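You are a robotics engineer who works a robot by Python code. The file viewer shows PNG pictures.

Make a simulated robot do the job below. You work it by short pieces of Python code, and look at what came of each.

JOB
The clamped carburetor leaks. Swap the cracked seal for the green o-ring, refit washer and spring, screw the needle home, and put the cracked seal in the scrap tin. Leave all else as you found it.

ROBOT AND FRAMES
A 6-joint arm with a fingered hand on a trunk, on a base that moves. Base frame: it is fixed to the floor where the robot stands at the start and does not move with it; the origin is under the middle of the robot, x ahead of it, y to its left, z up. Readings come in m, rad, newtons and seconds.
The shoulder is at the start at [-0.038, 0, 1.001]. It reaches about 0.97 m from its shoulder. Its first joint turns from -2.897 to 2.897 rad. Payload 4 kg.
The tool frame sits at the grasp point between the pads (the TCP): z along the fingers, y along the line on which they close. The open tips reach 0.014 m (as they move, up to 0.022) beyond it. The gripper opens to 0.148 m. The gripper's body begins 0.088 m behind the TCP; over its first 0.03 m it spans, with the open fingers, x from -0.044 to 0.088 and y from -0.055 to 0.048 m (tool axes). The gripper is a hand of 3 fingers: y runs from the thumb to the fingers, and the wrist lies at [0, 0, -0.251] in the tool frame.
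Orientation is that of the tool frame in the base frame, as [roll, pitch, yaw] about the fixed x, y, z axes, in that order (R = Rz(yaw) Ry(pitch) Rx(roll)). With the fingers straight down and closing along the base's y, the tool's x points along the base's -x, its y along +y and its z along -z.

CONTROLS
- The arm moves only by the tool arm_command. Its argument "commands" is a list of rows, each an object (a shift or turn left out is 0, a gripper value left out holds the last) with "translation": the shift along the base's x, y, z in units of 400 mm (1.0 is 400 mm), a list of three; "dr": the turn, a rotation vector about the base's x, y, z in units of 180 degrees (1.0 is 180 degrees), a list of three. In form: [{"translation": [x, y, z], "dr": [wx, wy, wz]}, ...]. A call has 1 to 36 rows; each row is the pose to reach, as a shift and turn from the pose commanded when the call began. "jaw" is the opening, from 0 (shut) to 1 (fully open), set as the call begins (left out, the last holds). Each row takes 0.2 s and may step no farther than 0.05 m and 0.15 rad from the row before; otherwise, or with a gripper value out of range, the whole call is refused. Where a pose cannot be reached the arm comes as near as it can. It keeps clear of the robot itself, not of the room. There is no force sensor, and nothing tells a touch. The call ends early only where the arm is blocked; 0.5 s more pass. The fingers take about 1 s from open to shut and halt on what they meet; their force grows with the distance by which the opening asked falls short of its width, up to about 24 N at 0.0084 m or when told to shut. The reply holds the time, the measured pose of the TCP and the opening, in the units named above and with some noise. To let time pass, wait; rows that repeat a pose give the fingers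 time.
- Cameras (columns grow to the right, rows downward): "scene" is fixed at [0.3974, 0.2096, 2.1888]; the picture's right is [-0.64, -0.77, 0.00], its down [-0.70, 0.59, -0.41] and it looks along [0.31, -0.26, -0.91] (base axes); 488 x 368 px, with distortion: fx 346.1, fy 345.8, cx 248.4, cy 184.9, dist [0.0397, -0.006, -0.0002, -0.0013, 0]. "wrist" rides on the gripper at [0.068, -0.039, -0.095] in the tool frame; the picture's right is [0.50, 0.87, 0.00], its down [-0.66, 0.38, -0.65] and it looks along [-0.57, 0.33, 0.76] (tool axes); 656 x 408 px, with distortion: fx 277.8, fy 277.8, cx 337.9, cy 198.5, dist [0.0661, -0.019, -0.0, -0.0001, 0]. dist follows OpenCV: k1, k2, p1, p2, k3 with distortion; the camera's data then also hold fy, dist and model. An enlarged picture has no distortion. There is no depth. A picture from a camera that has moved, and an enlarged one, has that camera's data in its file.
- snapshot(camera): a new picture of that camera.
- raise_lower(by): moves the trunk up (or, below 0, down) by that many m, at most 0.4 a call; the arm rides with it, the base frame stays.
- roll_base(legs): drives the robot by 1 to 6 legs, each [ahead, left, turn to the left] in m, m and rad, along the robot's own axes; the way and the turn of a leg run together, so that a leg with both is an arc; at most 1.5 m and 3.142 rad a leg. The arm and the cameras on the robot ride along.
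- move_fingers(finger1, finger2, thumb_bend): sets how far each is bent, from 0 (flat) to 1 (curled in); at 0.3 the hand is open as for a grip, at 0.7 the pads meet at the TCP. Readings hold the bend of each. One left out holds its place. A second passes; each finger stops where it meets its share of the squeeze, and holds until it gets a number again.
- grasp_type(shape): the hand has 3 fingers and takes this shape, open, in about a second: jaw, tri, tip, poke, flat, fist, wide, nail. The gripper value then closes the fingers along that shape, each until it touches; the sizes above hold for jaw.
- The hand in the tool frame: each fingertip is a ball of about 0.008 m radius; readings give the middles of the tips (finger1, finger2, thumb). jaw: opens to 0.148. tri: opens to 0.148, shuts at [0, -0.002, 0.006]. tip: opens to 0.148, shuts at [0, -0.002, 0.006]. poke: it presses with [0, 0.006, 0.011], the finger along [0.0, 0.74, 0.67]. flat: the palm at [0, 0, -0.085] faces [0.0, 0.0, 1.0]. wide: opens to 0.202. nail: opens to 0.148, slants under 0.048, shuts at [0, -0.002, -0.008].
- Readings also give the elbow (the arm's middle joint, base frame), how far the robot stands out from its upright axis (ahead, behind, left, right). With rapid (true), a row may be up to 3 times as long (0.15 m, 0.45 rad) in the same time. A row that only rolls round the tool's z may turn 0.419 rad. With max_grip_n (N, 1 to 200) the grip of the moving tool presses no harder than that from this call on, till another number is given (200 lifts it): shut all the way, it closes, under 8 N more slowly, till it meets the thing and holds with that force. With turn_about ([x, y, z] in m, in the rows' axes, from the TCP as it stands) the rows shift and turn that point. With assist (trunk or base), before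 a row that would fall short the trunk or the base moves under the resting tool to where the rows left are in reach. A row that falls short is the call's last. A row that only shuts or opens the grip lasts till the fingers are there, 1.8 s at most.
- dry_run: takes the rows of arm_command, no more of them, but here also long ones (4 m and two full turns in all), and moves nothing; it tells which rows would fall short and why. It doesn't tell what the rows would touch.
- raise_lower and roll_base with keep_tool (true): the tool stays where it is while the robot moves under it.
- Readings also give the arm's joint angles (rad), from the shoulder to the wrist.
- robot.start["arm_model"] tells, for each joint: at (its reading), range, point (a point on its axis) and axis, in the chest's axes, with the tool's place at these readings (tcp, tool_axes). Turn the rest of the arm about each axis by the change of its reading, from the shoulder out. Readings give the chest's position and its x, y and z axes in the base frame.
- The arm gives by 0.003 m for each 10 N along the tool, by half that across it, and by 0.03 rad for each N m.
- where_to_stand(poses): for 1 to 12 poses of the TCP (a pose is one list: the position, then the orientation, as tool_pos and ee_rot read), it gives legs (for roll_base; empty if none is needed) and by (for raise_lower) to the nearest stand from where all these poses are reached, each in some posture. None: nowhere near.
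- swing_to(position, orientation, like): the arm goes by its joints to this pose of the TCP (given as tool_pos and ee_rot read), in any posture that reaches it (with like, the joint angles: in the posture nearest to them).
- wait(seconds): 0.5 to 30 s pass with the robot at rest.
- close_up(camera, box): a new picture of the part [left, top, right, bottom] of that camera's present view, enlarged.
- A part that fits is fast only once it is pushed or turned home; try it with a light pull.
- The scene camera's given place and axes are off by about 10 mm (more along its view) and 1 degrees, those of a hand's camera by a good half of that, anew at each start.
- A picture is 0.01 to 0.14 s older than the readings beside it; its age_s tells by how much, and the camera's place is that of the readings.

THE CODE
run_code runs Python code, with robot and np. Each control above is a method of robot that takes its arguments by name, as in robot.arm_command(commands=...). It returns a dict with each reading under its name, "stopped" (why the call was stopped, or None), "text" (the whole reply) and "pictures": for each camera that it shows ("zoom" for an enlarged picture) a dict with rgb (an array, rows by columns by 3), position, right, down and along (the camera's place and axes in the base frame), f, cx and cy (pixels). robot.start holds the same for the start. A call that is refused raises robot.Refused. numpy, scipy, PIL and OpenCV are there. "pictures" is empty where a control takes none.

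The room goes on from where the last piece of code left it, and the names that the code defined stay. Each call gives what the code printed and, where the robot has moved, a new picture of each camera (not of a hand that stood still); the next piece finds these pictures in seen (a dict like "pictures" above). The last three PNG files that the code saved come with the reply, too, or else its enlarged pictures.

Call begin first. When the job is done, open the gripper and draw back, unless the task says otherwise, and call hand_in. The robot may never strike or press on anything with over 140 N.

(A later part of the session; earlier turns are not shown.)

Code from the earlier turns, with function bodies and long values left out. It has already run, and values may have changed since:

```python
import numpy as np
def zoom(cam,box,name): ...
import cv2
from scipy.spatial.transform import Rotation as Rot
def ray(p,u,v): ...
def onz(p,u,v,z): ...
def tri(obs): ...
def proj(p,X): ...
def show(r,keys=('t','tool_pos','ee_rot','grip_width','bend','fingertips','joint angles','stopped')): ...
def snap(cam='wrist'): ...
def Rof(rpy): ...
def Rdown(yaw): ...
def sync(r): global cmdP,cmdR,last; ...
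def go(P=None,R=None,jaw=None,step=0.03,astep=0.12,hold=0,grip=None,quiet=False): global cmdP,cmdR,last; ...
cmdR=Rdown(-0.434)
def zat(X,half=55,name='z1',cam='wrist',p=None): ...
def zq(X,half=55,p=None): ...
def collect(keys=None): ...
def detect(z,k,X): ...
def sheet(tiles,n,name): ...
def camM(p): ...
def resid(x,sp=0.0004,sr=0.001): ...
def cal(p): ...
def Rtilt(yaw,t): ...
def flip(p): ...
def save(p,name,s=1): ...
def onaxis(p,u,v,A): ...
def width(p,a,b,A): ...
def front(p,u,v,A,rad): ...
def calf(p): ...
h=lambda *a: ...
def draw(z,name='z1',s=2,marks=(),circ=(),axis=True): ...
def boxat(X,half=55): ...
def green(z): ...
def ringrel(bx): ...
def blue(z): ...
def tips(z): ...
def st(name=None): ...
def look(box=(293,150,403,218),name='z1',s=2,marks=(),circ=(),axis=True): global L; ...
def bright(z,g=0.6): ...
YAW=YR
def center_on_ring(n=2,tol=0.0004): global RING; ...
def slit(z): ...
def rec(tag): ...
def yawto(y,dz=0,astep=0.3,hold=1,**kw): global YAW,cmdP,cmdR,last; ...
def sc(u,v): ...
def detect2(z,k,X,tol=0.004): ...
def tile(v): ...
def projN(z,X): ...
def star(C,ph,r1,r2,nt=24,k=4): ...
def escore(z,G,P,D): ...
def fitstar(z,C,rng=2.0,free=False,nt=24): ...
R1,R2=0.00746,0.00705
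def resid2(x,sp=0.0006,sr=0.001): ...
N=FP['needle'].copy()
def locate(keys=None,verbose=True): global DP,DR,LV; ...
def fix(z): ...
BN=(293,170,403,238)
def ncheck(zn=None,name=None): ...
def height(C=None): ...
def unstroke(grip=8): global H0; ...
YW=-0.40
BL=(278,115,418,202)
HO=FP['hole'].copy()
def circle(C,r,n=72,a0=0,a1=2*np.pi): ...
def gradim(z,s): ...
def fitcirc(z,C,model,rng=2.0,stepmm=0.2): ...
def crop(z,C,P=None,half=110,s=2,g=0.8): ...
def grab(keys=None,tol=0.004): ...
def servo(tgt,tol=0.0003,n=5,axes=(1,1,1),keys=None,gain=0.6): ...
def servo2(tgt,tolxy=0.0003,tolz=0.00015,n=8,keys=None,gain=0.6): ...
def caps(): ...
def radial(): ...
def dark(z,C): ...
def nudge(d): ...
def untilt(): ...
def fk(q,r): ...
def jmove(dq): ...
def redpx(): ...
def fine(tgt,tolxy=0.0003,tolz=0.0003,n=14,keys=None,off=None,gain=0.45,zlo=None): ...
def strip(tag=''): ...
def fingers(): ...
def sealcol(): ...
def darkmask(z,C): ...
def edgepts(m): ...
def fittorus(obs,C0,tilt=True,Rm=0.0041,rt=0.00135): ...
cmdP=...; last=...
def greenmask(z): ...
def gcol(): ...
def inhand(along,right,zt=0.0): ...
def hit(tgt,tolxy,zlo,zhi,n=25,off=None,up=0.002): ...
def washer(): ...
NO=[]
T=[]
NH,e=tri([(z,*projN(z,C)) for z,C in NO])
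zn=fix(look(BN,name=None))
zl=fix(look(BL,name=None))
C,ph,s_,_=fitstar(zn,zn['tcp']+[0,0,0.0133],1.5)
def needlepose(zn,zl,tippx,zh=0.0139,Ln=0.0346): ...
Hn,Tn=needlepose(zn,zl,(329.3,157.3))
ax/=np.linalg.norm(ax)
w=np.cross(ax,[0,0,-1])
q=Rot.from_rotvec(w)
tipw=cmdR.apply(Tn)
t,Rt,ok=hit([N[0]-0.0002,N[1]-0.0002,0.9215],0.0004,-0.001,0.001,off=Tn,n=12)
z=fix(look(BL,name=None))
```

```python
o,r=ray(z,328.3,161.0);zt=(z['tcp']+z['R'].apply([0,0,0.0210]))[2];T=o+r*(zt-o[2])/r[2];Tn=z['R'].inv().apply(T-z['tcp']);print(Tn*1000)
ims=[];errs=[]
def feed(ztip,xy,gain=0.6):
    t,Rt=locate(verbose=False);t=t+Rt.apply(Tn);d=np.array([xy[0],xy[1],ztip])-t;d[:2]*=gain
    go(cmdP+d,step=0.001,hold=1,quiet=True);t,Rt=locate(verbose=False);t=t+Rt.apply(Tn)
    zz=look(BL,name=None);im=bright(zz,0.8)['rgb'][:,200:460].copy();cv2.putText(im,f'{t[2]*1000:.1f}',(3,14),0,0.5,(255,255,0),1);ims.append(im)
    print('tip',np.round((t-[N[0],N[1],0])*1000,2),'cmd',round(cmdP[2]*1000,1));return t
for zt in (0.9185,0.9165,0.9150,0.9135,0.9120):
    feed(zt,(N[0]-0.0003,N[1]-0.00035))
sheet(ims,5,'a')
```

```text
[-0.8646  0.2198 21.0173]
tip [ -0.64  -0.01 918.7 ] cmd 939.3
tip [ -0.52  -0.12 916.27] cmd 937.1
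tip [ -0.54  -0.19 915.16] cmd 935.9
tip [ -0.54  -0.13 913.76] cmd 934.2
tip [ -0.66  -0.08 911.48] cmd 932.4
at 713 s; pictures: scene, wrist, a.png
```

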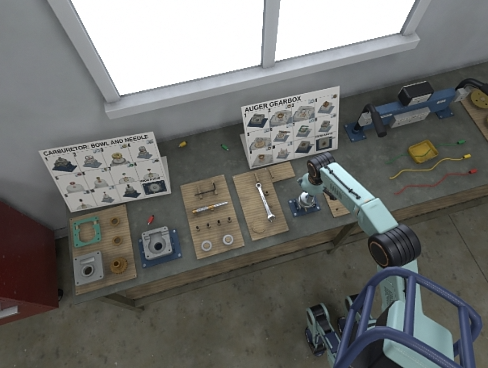

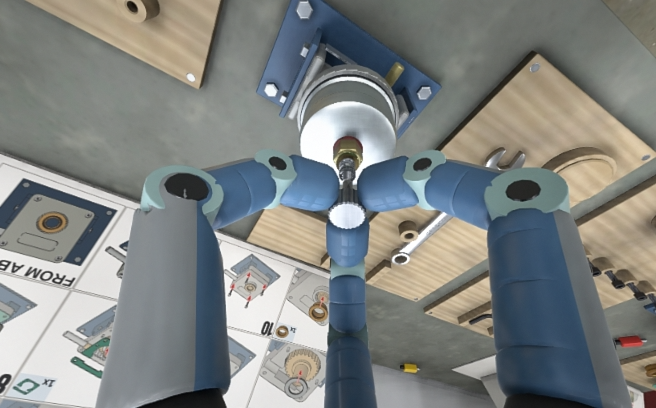

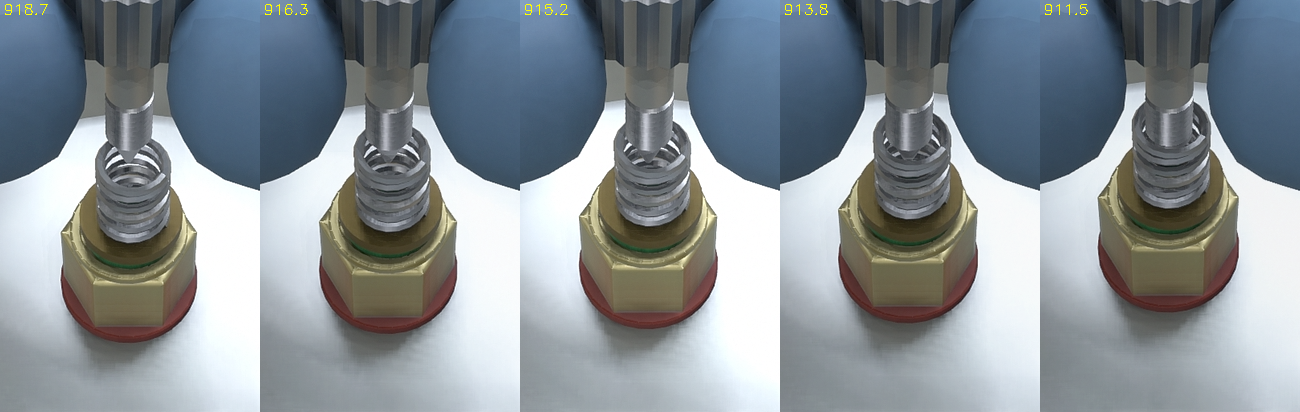

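```python
ims=[]
for zt in [0.9100,0.9085,0.9070,0.9055,0.9040]:
    t=feed(zt,(N[0],N[1]))
sheet(ims,5,'a')
z=look(BN,name='z1')
```

```text
tip [ -0.02  -0.72 909.28] cmd 931.0
tip [  0.17  -0.88 909.16] cmd 930.2
tip [  0.19   0.18 906.23] cmd 928.0
tip [ -0.1   -0.23 905.61] cmd 927.3
tip [ -0.09  -0.3  904.41] cmd 925.7
at 717 s; pictures: scene, wrist, a.png, z1.png
```

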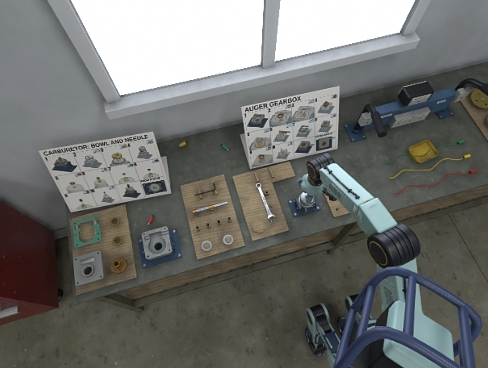

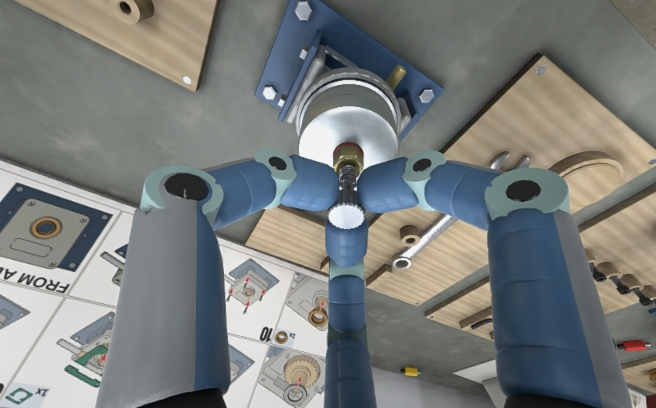

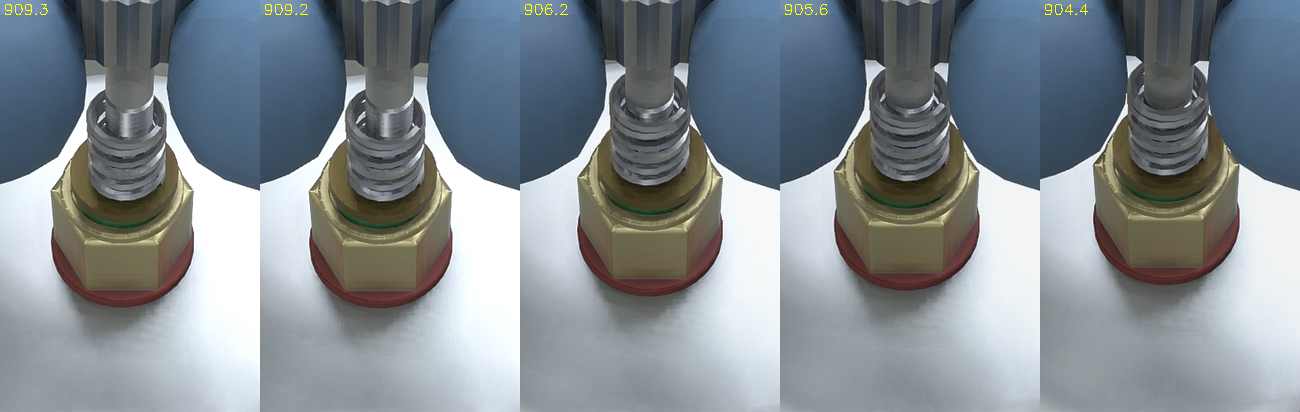

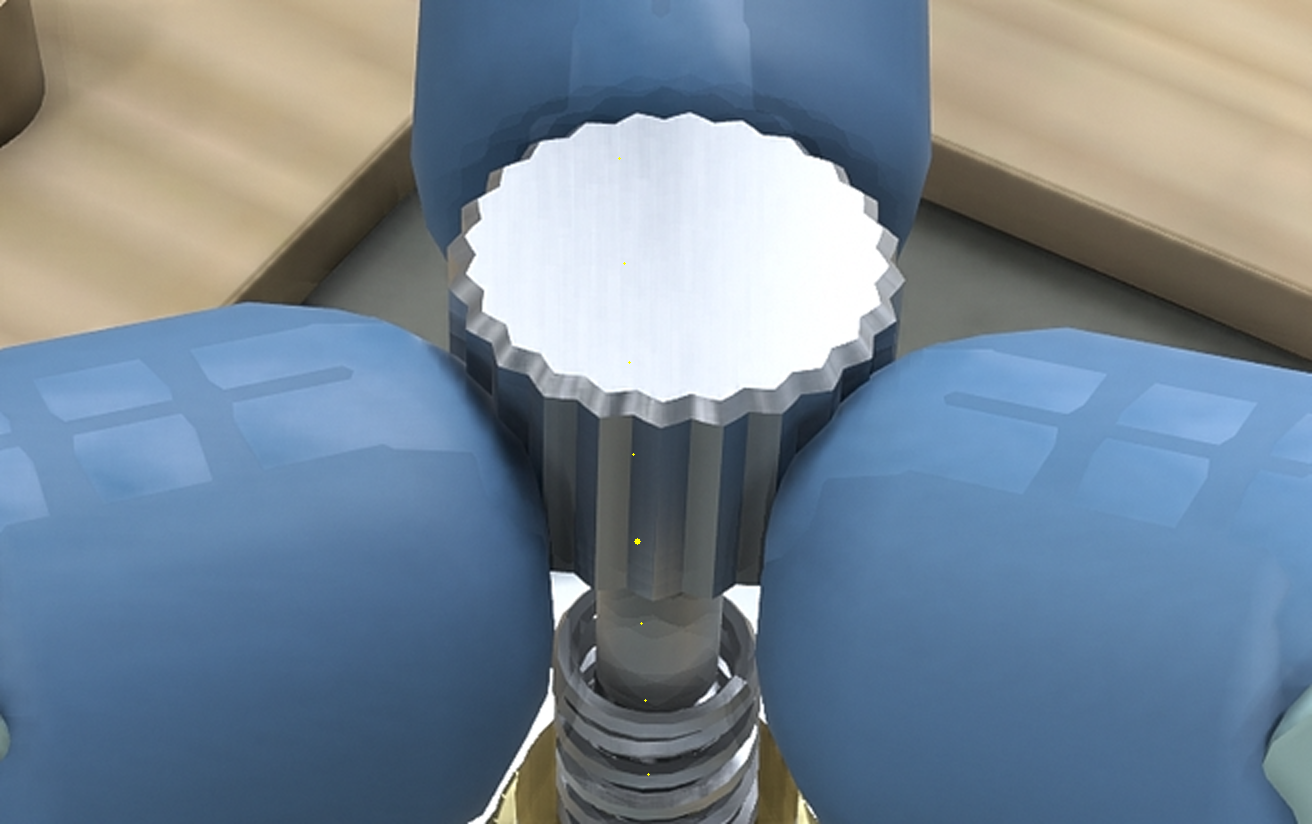

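```python
ims=[]
for zt in [0.9028,0.9013,0.9000,0.8990,0.8982]:
    t=feed(zt,(N[0],N[1]))
sheet(ims,5,'a')
z=look(BN,name='z1')
```

```text
tip [  0.65   0.45 903.14] cmd 924.1
tip [ -0.38   0.33 901.58] cmd 922.2
tip [ -0.35   0.09 899.72] cmd 920.7
tip [  0.33  -0.27 898.03] cmd 920.0
tip [ -0.2    0.39 899.44] cmd 920.1
at 721 s; pictures: scene, wrist, a.png, z1.png
```

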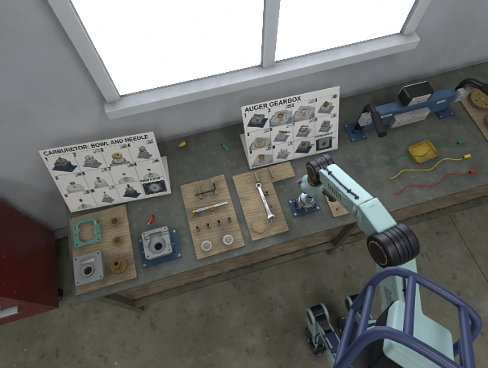

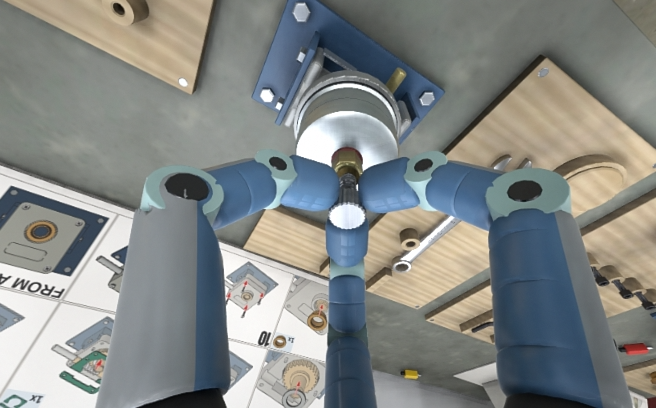

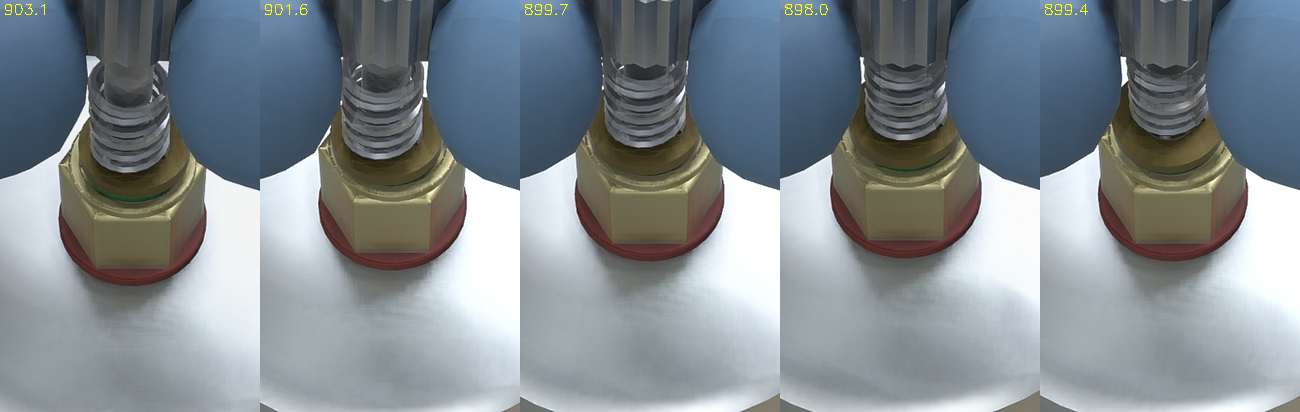

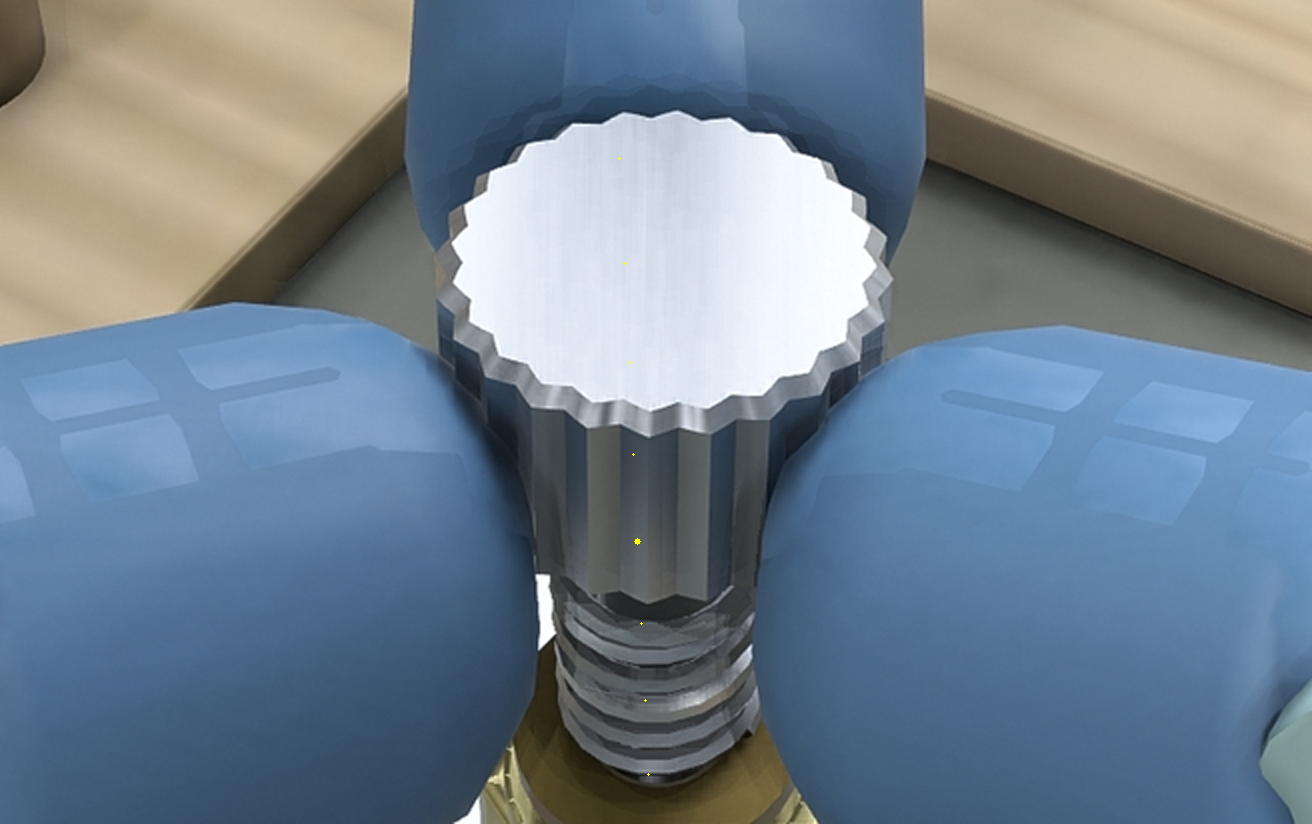

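```python
go(jaw=0.2,hold=4,quiet=True)
go(None,Rdown(YAW),hold=1)
H0=0.003
H0,z,t=height();print(t)
draw(z,'z1',s=1)
draw(bright(look(BL,name=None),0.7),'z2',s=2,axis=False);
```

```text
pos [ 0.6533 -0.328   0.9205] err mm [0.1 0.6 0.4] rot err [-0.003  0.005  0.   ] w 0.0289
  fix tcp [ 652.66 -327.79  920.58] sd [0.07 0.13 0.07] tilt [-2.7 -2.9] ['hA', 'hB', 'hC', 'sD', 'sW', 'sX'] res 1.0
  head [ 654.49 -329.07  932.57] rise 3.18 phase 7.5 score 6.4
[ 0.6527 -0.3278  0.9206]
at 723 s; pictures: scene, wrist, z1.png, z2.png
```

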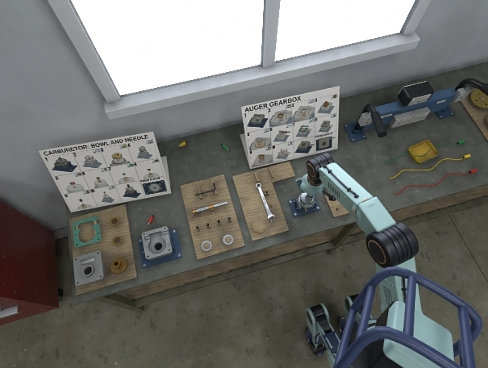

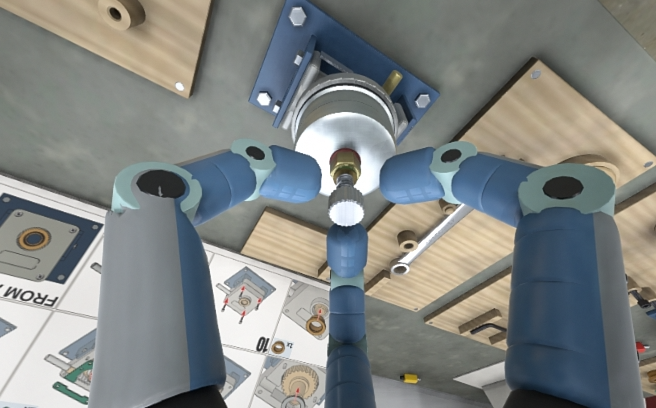

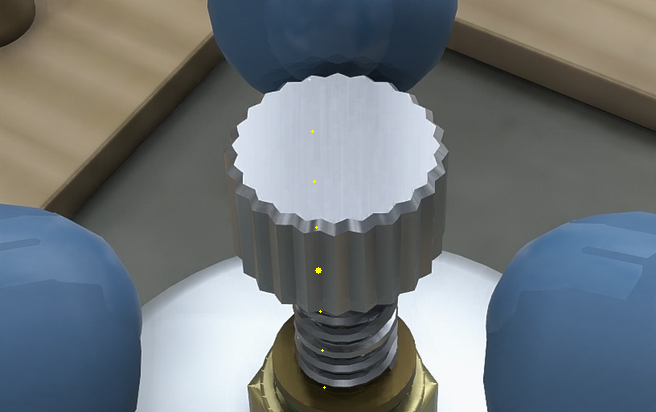

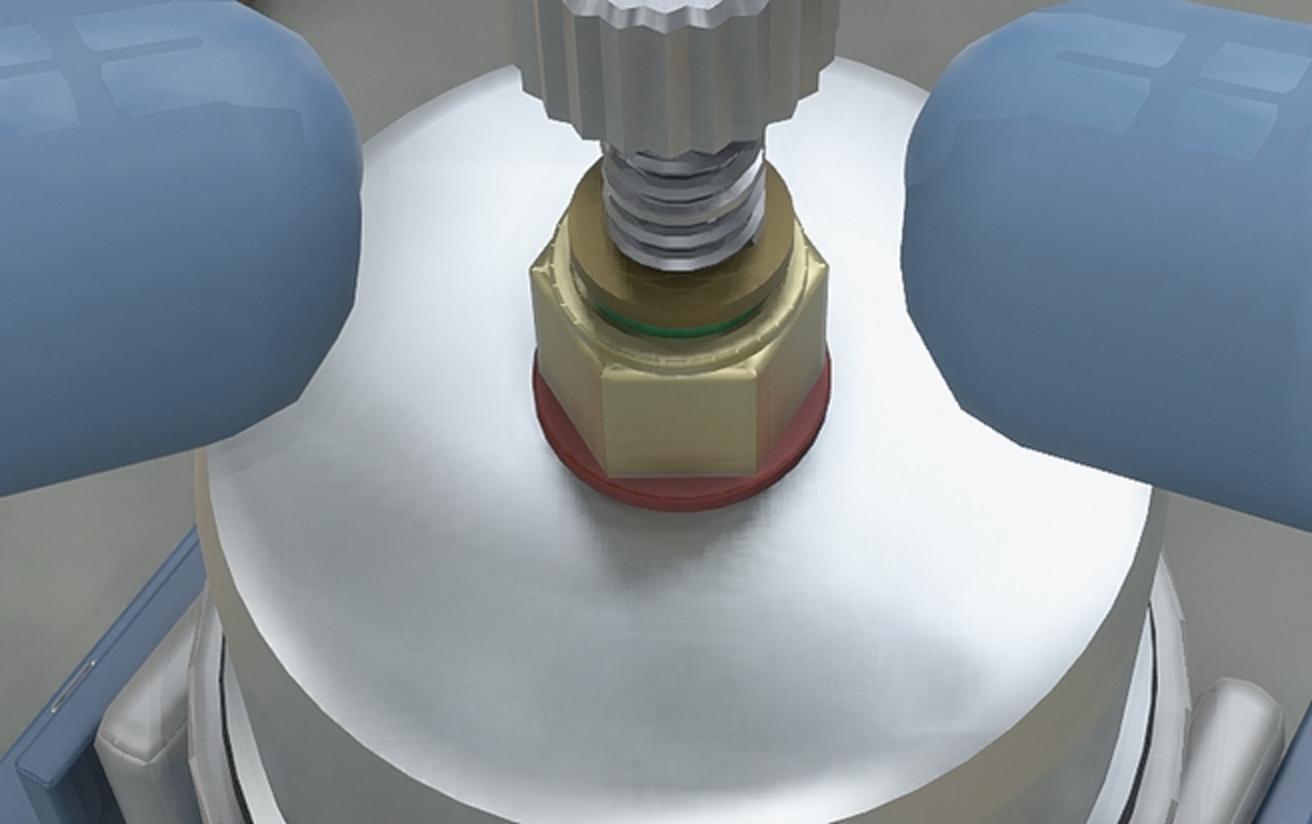

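```python
def instroke(grip=8,up=0.001,dz=-0.0009,y0=0.9,y1=-4.55):
    global H0
    yawto(y0,astep=0.4,hold=2)
    for i in range(4):
        t,_=locate(verbose=False);tgt=np.array([N[0],N[1],0.9163+H0+up]);d=tgt-t
        if np.abs(d).max()<0.0007: break
        go(cmdP+d*0.7,hold=1,quiet=True)
    print(' start off',np.round(d*1000,1))
    go(jaw=0.0,grip=grip,hold=3,quiet=True);ncheck(N[2]+H0)
    yawto(y1,dz=dz,astep=0.25,hold=2);ncheck(N[2]+H0-0.0007)
    go(jaw=0.2,hold=3,quiet=True);H0-=0.0005;H0,z,t=height();return z
z=instroke();draw(z,'z1',s=1)
draw(bright(look(BL,name=None),0.7),'z2',s=1,axis=False);
```

```text
start off [ 0.6 -0.1 -0.3]
  yaw 0.9 phase 7.9 rel hand 1.3 px [319.9 152.3] score 4.5 w 0.0127
  yaw -4.55 phase 3.6 rel hand 9.3 px [315.8 153.1] score 4.0 w 0.0127
  fix tcp [ 654.56 -329.22  919.05] sd [0.11 0.11 0.12] tilt [ 3.1 -0.2] ['hA', 'hC', 'hD', 'sB', 'sW'] res 0.7
  head [ 654.64 -328.97  931.76] rise 2.37 phase 3.8 score 3.9
at 734 s; pictures: scene, wrist, z1.png, z2.png
```

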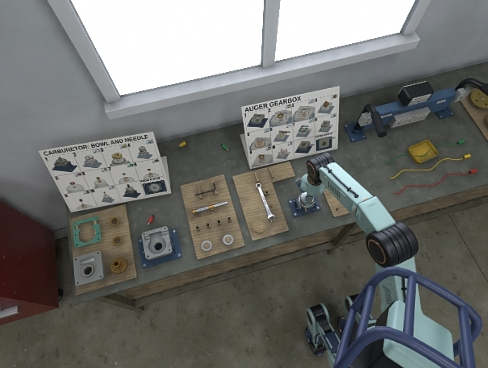

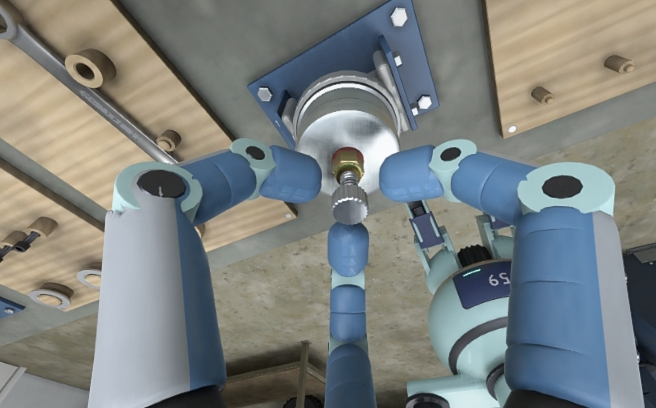

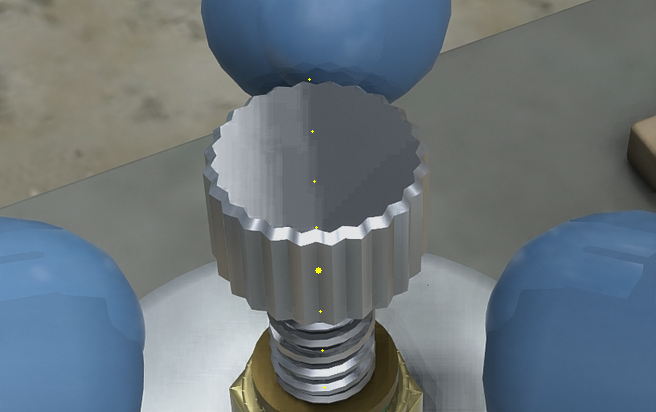

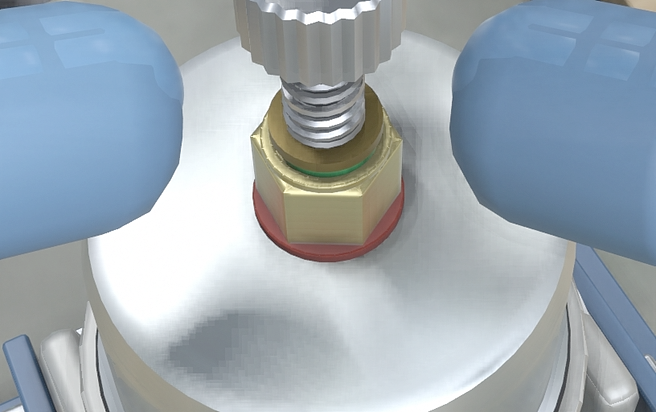

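```python
for i in range(2):
    z=instroke(dz=-0.0007)
draw(z,'z1',s=1)
draw(bright(look(BL,name=None),0.7),'z2',s=1,axis=False);
```

```text
start off [ 0.1 -0.2 -0.5]
  yaw 0.9 phase 3.5 rel hand 12.0 px [320.5 156.1] score 4.4 w 0.0126
  yaw -4.55 phase 5.9 rel hand 11.8 px [324.8 162. ] score 3.9 w 0.012
  fix tcp [ 654.   -329.57  919.66] sd [0.13 0.12 0.14] tilt [2.8 0.4] ['hA', 'hC', 'hD', 'sB', 'sW'] res 0.8
  head [ 654.61 -329.    931.1 ] rise 1.71 phase 5.9 score 4.2
 start off [ 0.1  0.6 -0.4]
  yaw 0.9 phase 6.1 rel hand 14.6 px [319.6 155.1] score 4.0 w 0.0125
  yaw -4.55 phase 9.6 rel hand 0.3 px [322.3 152.2] score 3.3 w 0.0126
  fix tcp [ 654.55 -329.65  918.26] sd [0.12 0.12 0.13] tilt [ 3.1 -2.6] ['hA', 'hC', 'hD', 'sB', 'sW'] res 0.8
  head [ 654.51 -329.09  930.7 ] rise 1.31 phase 9.0 score 4.3
at 761 s; pictures: scene, wrist, z1.png, z2.png
```

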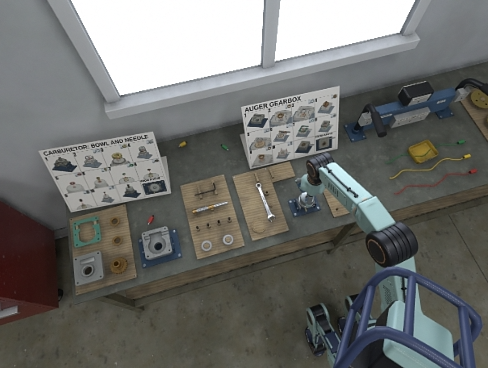

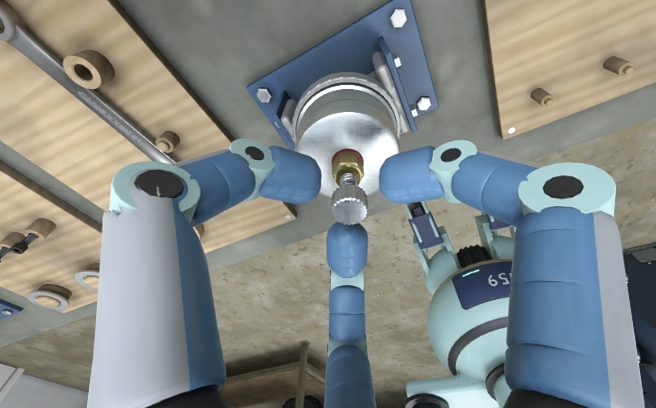

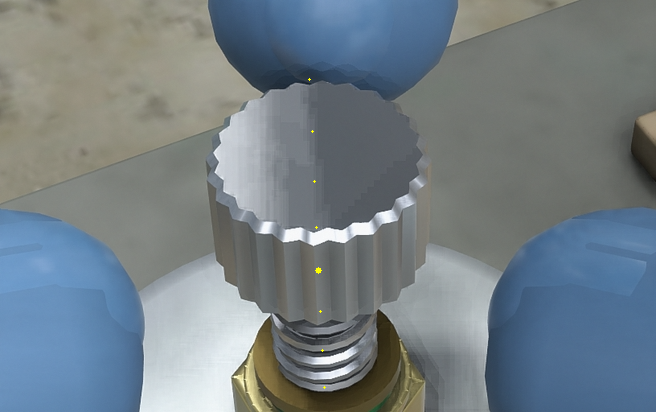

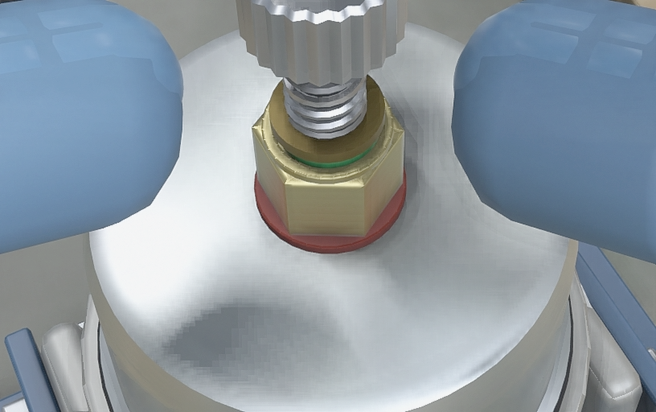

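```python
z=instroke(dz=-0.0007)
draw(z,'z1',s=1)
draw(bright(look(BL,name=None),0.7),'z2',s=1,axis=False);
```

```text
start off [-0.5  0.3 -0.3]
  yaw 0.9 phase 9.1 rel hand 2.6 px [309.5 165. ] score 4.5 w 0.0133
  yaw -4.55 phase 3.4 rel hand 9.5 px [320.6 158.6] score 2.9 w 0.0131
  fix tcp [ 655.11 -329.6   917.78] sd [0.12 0.13 0.12] tilt [ 2.6 -0.6] ['hA', 'hC', 'hD', 'sB', 'sW'] res 1.0
  head [ 654.71 -328.9   929.92] rise 0.53 phase 3.4 score 3.9
at 774 s; pictures: scene, wrist, z1.png, z2.png
```

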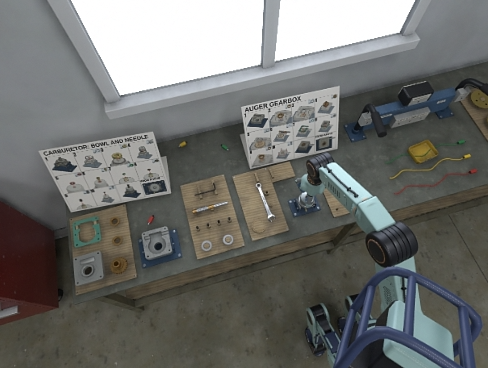

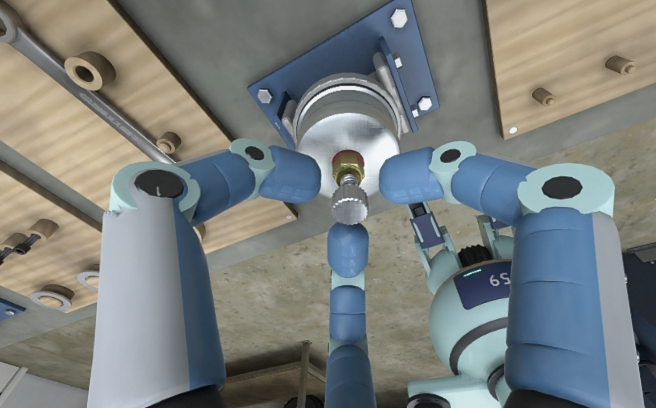

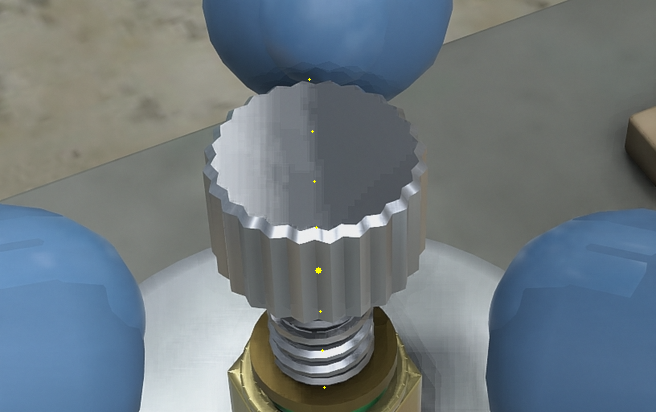

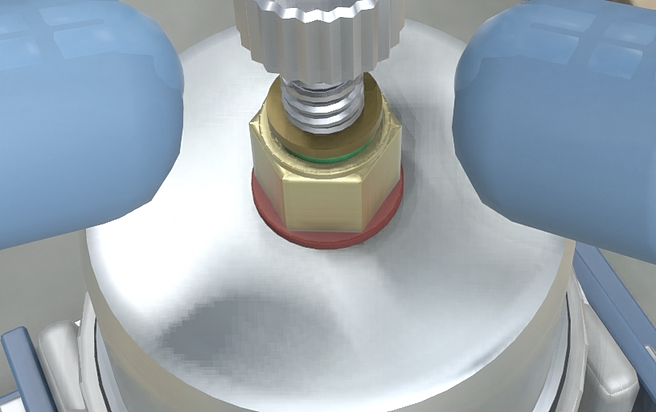

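```python
yawto(0.9,astep=0.4,hold=2)
for i in range(4):
    t,_=locate(verbose=False);tgt=np.array([N[0],N[1],0.9163+H0+0.0008]);d=tgt-t
    if np.abs(d).max()<0.0007: break
    go(cmdP+d*0.7,hold=1,quiet=True)
print(d)
go(jaw=0.0,grip=10,hold=3,quiet=True)
def ph():
    z=look(BN,name=None);C,p_,s_,_=fitstar(z,np.array([N[0],N[1],N[2]+H0/2]),1.5)
    zt=z['R'].apply([-1,0,0]);yaw=np.arctan2(zt[1],zt[0])
    print('  yaw',round(YAW,2),'phase',round(np.degrees(p_),1),'rel hand',round(np.degrees(p_-yaw)%15,1),'score',round(s_,1),'w',last['grip_width'])
    return np.degrees(p_),z
p0,z=ph();ims=[z['rgb'][::2,::2]];still=0
for k in range(15):
    yawto(YAW-np.radians(20),dz=-0.00004,astep=0.2,hold=1)
    p1,z=ph();ims.append(z['rgb'][::2,::2])
    dp=(p1-p0+7.5)%15-7.5;p0=p1
    still=still+1 if abs(dp)<1.5 else 0
    if still>=2: print('head stands');break
sheet(ims,4,'a')
```

```text
[-0.0005  0.0004 -0.    ]
  yaw 0.9 phase 3.1 rel hand 11.8 score 4.9 w 0.0123
  yaw 0.55 phase 13.5 rel hand 12.0 score 2.9 w 0.0123
  yaw 0.2 phase 8.9 rel hand 12.6 score 3.0 w 0.0121
  yaw -0.15 phase 3.4 rel hand 11.8 score 3.7 w 0.0122
  yaw -0.5 phase 12.2 rel hand 10.9 score 4.0 w 0.0122
  yaw -0.85 phase 7.5 rel hand 10.9 score 4.8 w 0.0122
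  yaw -1.19 phase 2.3 rel hand 10.7 score 3.7 w 0.0122
  yaw -1.54 phase 11.3 rel hand 9.7 score 5.3 w 0.0122
  yaw -1.89 phase 5.8 rel hand 9.3 score 3.3 w 0.0122
  yaw -2.24 phase 1.3 rel hand 9.7 score 3.5 w 0.0122
  yaw -2.59 phase 7.9 rel hand 6.0 score 2.6 w 0.0123
  yaw -2.94 phase 14.5 rel hand 2.8 score 2.7 w 0.0122
  yaw -3.29 phase 5.6 rel hand 13.7 score 2.6 w 0.0123
  yaw -3.64 phase 5.2 rel hand 3.4 score 2.9 w 0.0122
  yaw -3.99 phase 3.6 rel hand 7.0 score 3.2 w 0.012
  yaw -4.34 phase 4.1 rel hand 12.3 score 2.6 w 0.012
at 793 s; pictures: scene, wrist, a.png
```

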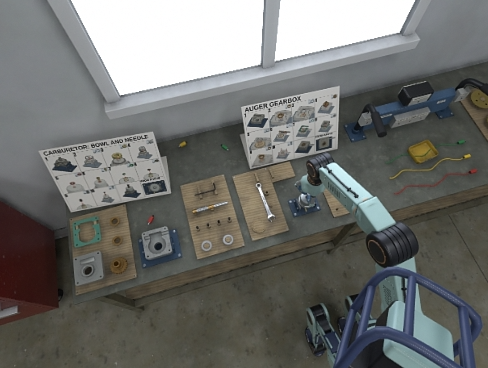

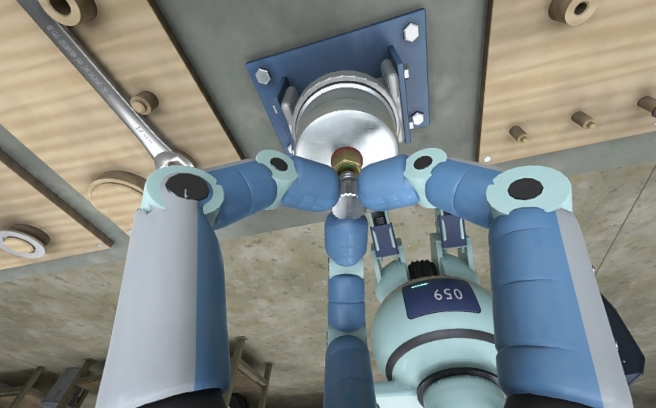

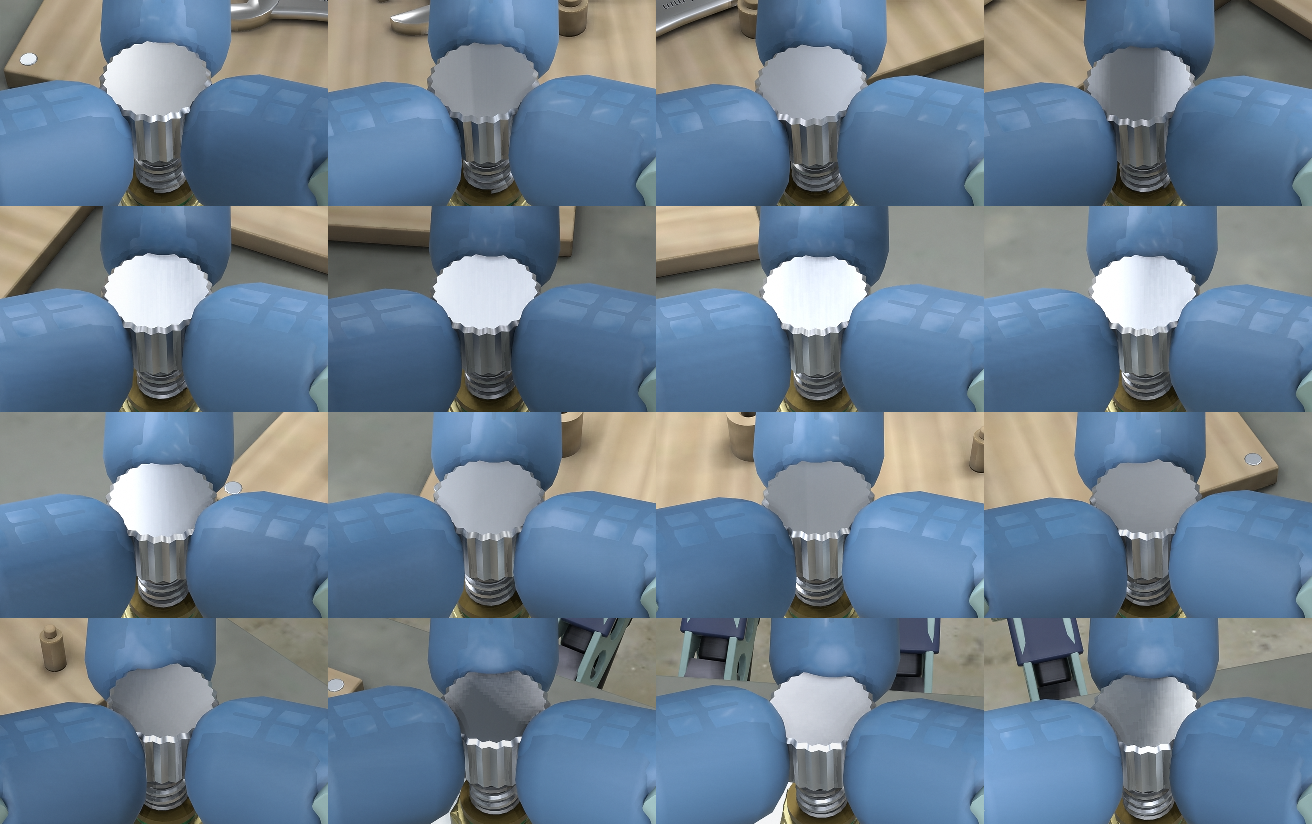

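```python
go(jaw=0.2,hold=3,quiet=True);H0=0.0
h,z,t=height()
yawto(-0.2,astep=0.4,hold=2)
for i in range(4):
    t,_=locate(verbose=False);tgt=np.array([N[0],N[1],0.9163+0.0008]);d=tgt-t
    if np.abs(d).max()<0.0006: break
    go(cmdP+d*0.7,hold=1,quiet=True)
h,z,t=height()
go(jaw=0.0,grip=14,hold=3,quiet=True)
p0,z=ph();ims=[z['rgb'][::2,::2]]
for k in range(11):
    yawto(YAW-np.radians(6),astep=0.2,hold=1)
    p1,z=ph();ims.append(z['rgb'][::2,::2])
sheet(ims,4,'a')
go(jaw=0.2,hold=3,quiet=True)
h,z,t=height();draw(z,'z1',s=1);
```

```text
fix tcp [ 654.06 -329.54  918.1 ] sd [0.11 0.11 0.1 ] tilt [ 4.1 -3.1] ['hC', 'hD', 'sW', 'pM', 'pL'] res 0.5
  head [ 654.52 -329.07  929.34] rise -0.05 phase 2.8 score 4.5
  fix tcp [ 654.56 -328.75  917.27] sd [0.07 0.09 0.08] tilt [-1.6 -1.4] ['hB', 'hC', 'sD', 'sW', 'sX', 'sY', 'sQ'] res 1.2
  head [ 654.49 -329.08  929.36] rise -0.03 phase 2.8 score 4.9
  yaw -0.2 phase 2.7 rel hand 14.2 score 4.6 w 0.0122
  yaw -0.3 phase 2.4 rel hand 4.8 score 5.1 w 0.0122
  yaw -0.41 phase 2.6 rel hand 11.2 score 6.4 w 0.0121
  yaw -0.51 phase 2.3 rel hand 1.6 score 4.5 w 0.012
  yaw -0.62 phase 2.1 rel hand 7.3 score 5.8 w 0.0111
  yaw -0.72 phase 13.7 rel hand 10.0 score 6.4 w 0.0111
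  yaw -0.83 phase 7.5 rel hand 9.5 score 6.1 w 0.011
  yaw -0.93 phase 0.5 rel hand 8.6 score 4.3 w 0.0111
  yaw -1.04 phase 10.8 rel hand 10.1 score 6.5 w 0.0111
  yaw -1.14 phase 6.0 rel hand 11.0 score 4.4 w 0.0111
  yaw -1.25 phase 5.6 rel hand 1.8 score 4.8 w 0.0107
  yaw -1.35 phase 5.9 rel hand 8.4 score 3.7 w 0.01
  fix tcp [ 654.31 -328.74  917.35] sd [0.14 0.1  0.15] tilt [-3.6  0.8] ['hA', 'hB', 'hD', 'sA', 'sB'] res 0.7
  head [ 654.54 -329.06  929.3 ] rise -0.09 phase 5.6 score 6.0
at 810 s; pictures: scene, wrist, a.png, z1.png
```

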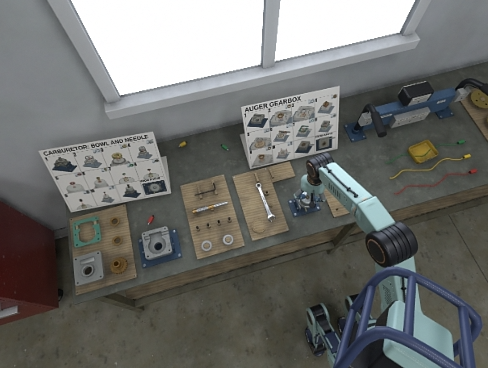

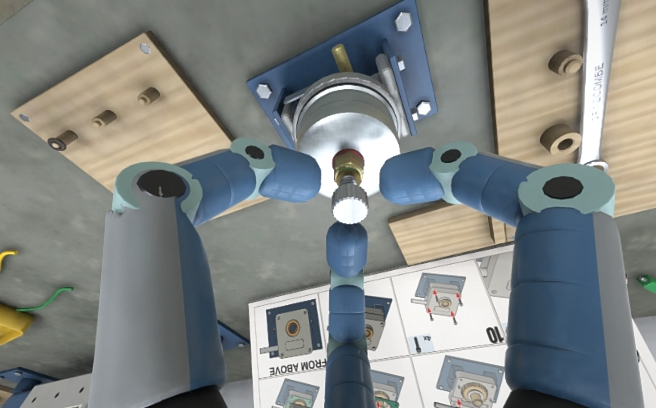

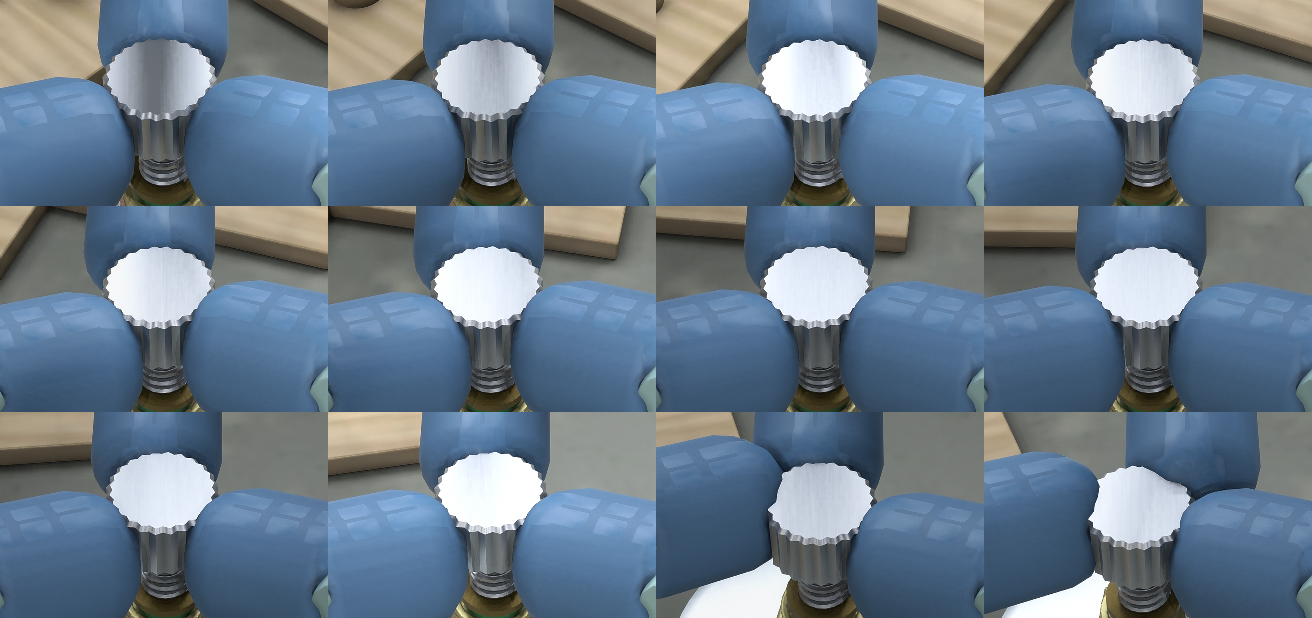

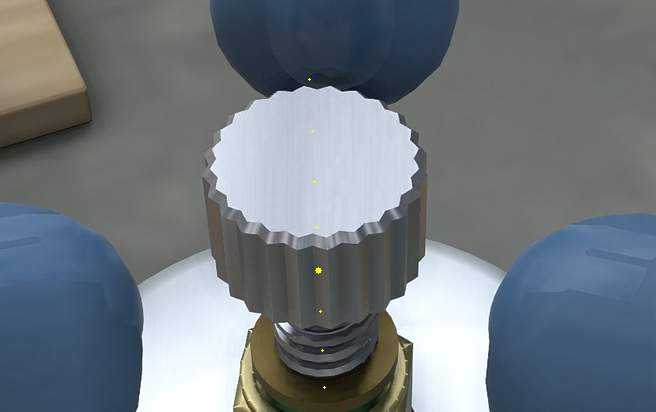

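```python
yawto(-0.2,astep=0.4,hold=2)
for i in range(5):
    t,_=locate(verbose=False);tgt=np.array([N[0],N[1],0.9163+0.0003]);d=tgt-t
    if np.abs(d).max()<0.0005: break
    go(cmdP+d*0.6,hold=1,quiet=True)
h,z,t=height()
go(jaw=0.0,grip=14,hold=3,quiet=True)
p0,z=ph();ims=[z['rgb'][::2,::2]]
for k in range(7):
    yawto(YAW-np.radians(6),astep=0.2,hold=1)
    p1,z=ph();ims.append(z['rgb'][::2,::2])
    if last['grip_width']<0.0104: break
sheet(ims,4,'a')
go(jaw=0.2,hold=3,quiet=True)
h,z,t=height();draw(z,'z1',s=1);
```

```text
fix tcp [ 654.9  -328.94  916.6 ] sd [0.07 0.09 0.08] tilt [-2.5 -1.2] ['hB', 'hC', 'sD', 'sW', 'sX', 'sY', 'sQ'] res 0.8
  head [ 654.47 -329.04  929.37] rise -0.02 phase 5.7 score 4.7
  yaw -0.2 phase 5.1 rel hand 1.8 score 4.0 w 0.0121
  yaw -0.3 phase 5.3 rel hand 7.5 score 6.1 w 0.0115
  yaw -0.41 phase 5.3 rel hand 13.8 score 5.3 w 0.0114
  yaw -0.51 phase 4.9 rel hand 4.3 score 4.6 w 0.0109
  yaw -0.62 phase 5.3 rel hand 10.3 score 6.4 w 0.0108
  yaw -0.72 phase 4.3 rel hand 0.5 score 6.4 w 0.0109
  yaw -0.83 phase 4.2 rel hand 6.3 score 6.0 w 0.011
  yaw -0.93 phase 3.5 rel hand 11.6 score 6.6 w 0.0112
  fix tcp [ 653.93 -328.62  916.42] sd [0.1  0.12 0.16] tilt [-4.2  0.9] ['hA', 'hB', 'sC', 'sY'] res 0.5
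  head [ 654.52 -329.04  929.37] rise -0.02 phase 3.5 score 6.6
at 821 s; pictures: scene, wrist, a.png, z1.png
```

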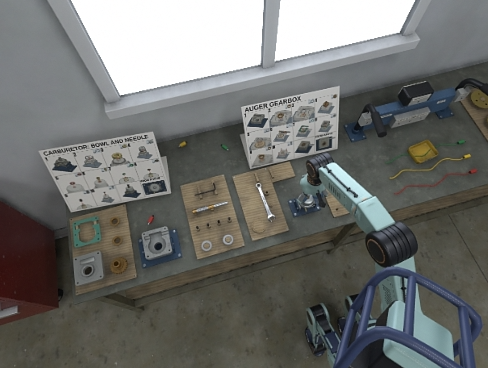

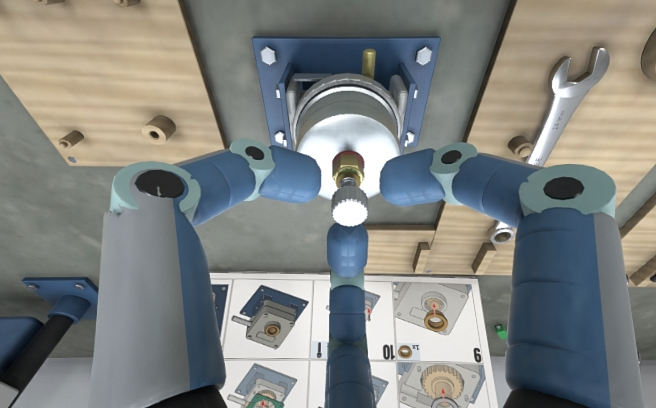

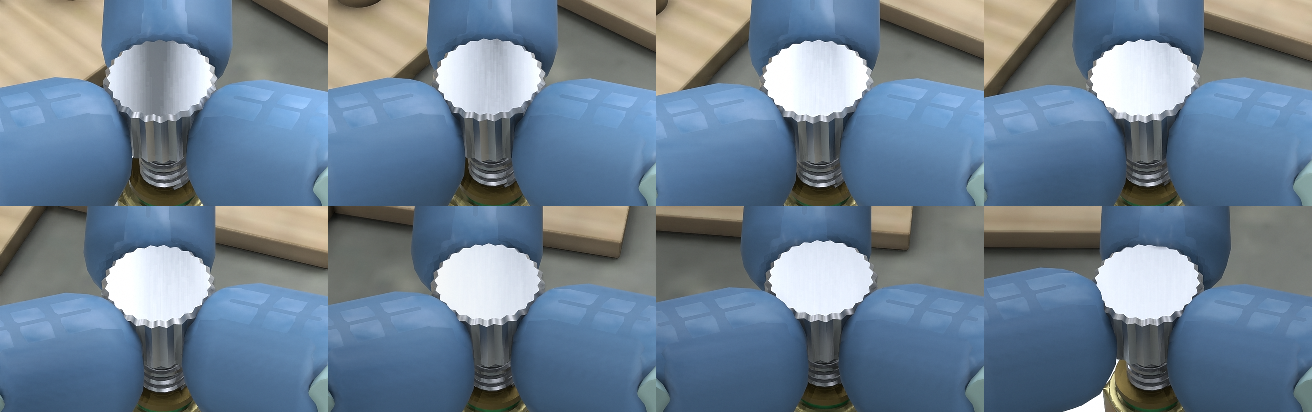

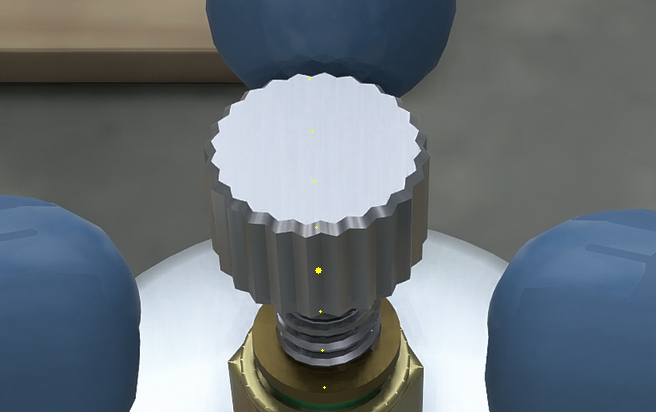

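```python
go(jaw=0.3,hold=1,quiet=True)
go(cmdP+[0,0,0.04],quiet=True)
yawto(-0.4)
go(np.array([0.575,-0.375,0.955]),quiet=True)
go(np.array([0.575,-0.375,0.900]),hold=2)
bx=boxat(N-[0,0,0.018]);print(bx)
z=look(bx,name=None);draw(bright(z,0.8),'z1',s=2,axis=False);
```

```text
pos [ 0.5757 -0.3733  0.9025] err mm [0.7 1.7 2.5] rot err [-0.001  0.004  0.001] w 0.047
(347, 273, 457, 342)
at 826 s; pictures: scene, wrist, z1.png
```

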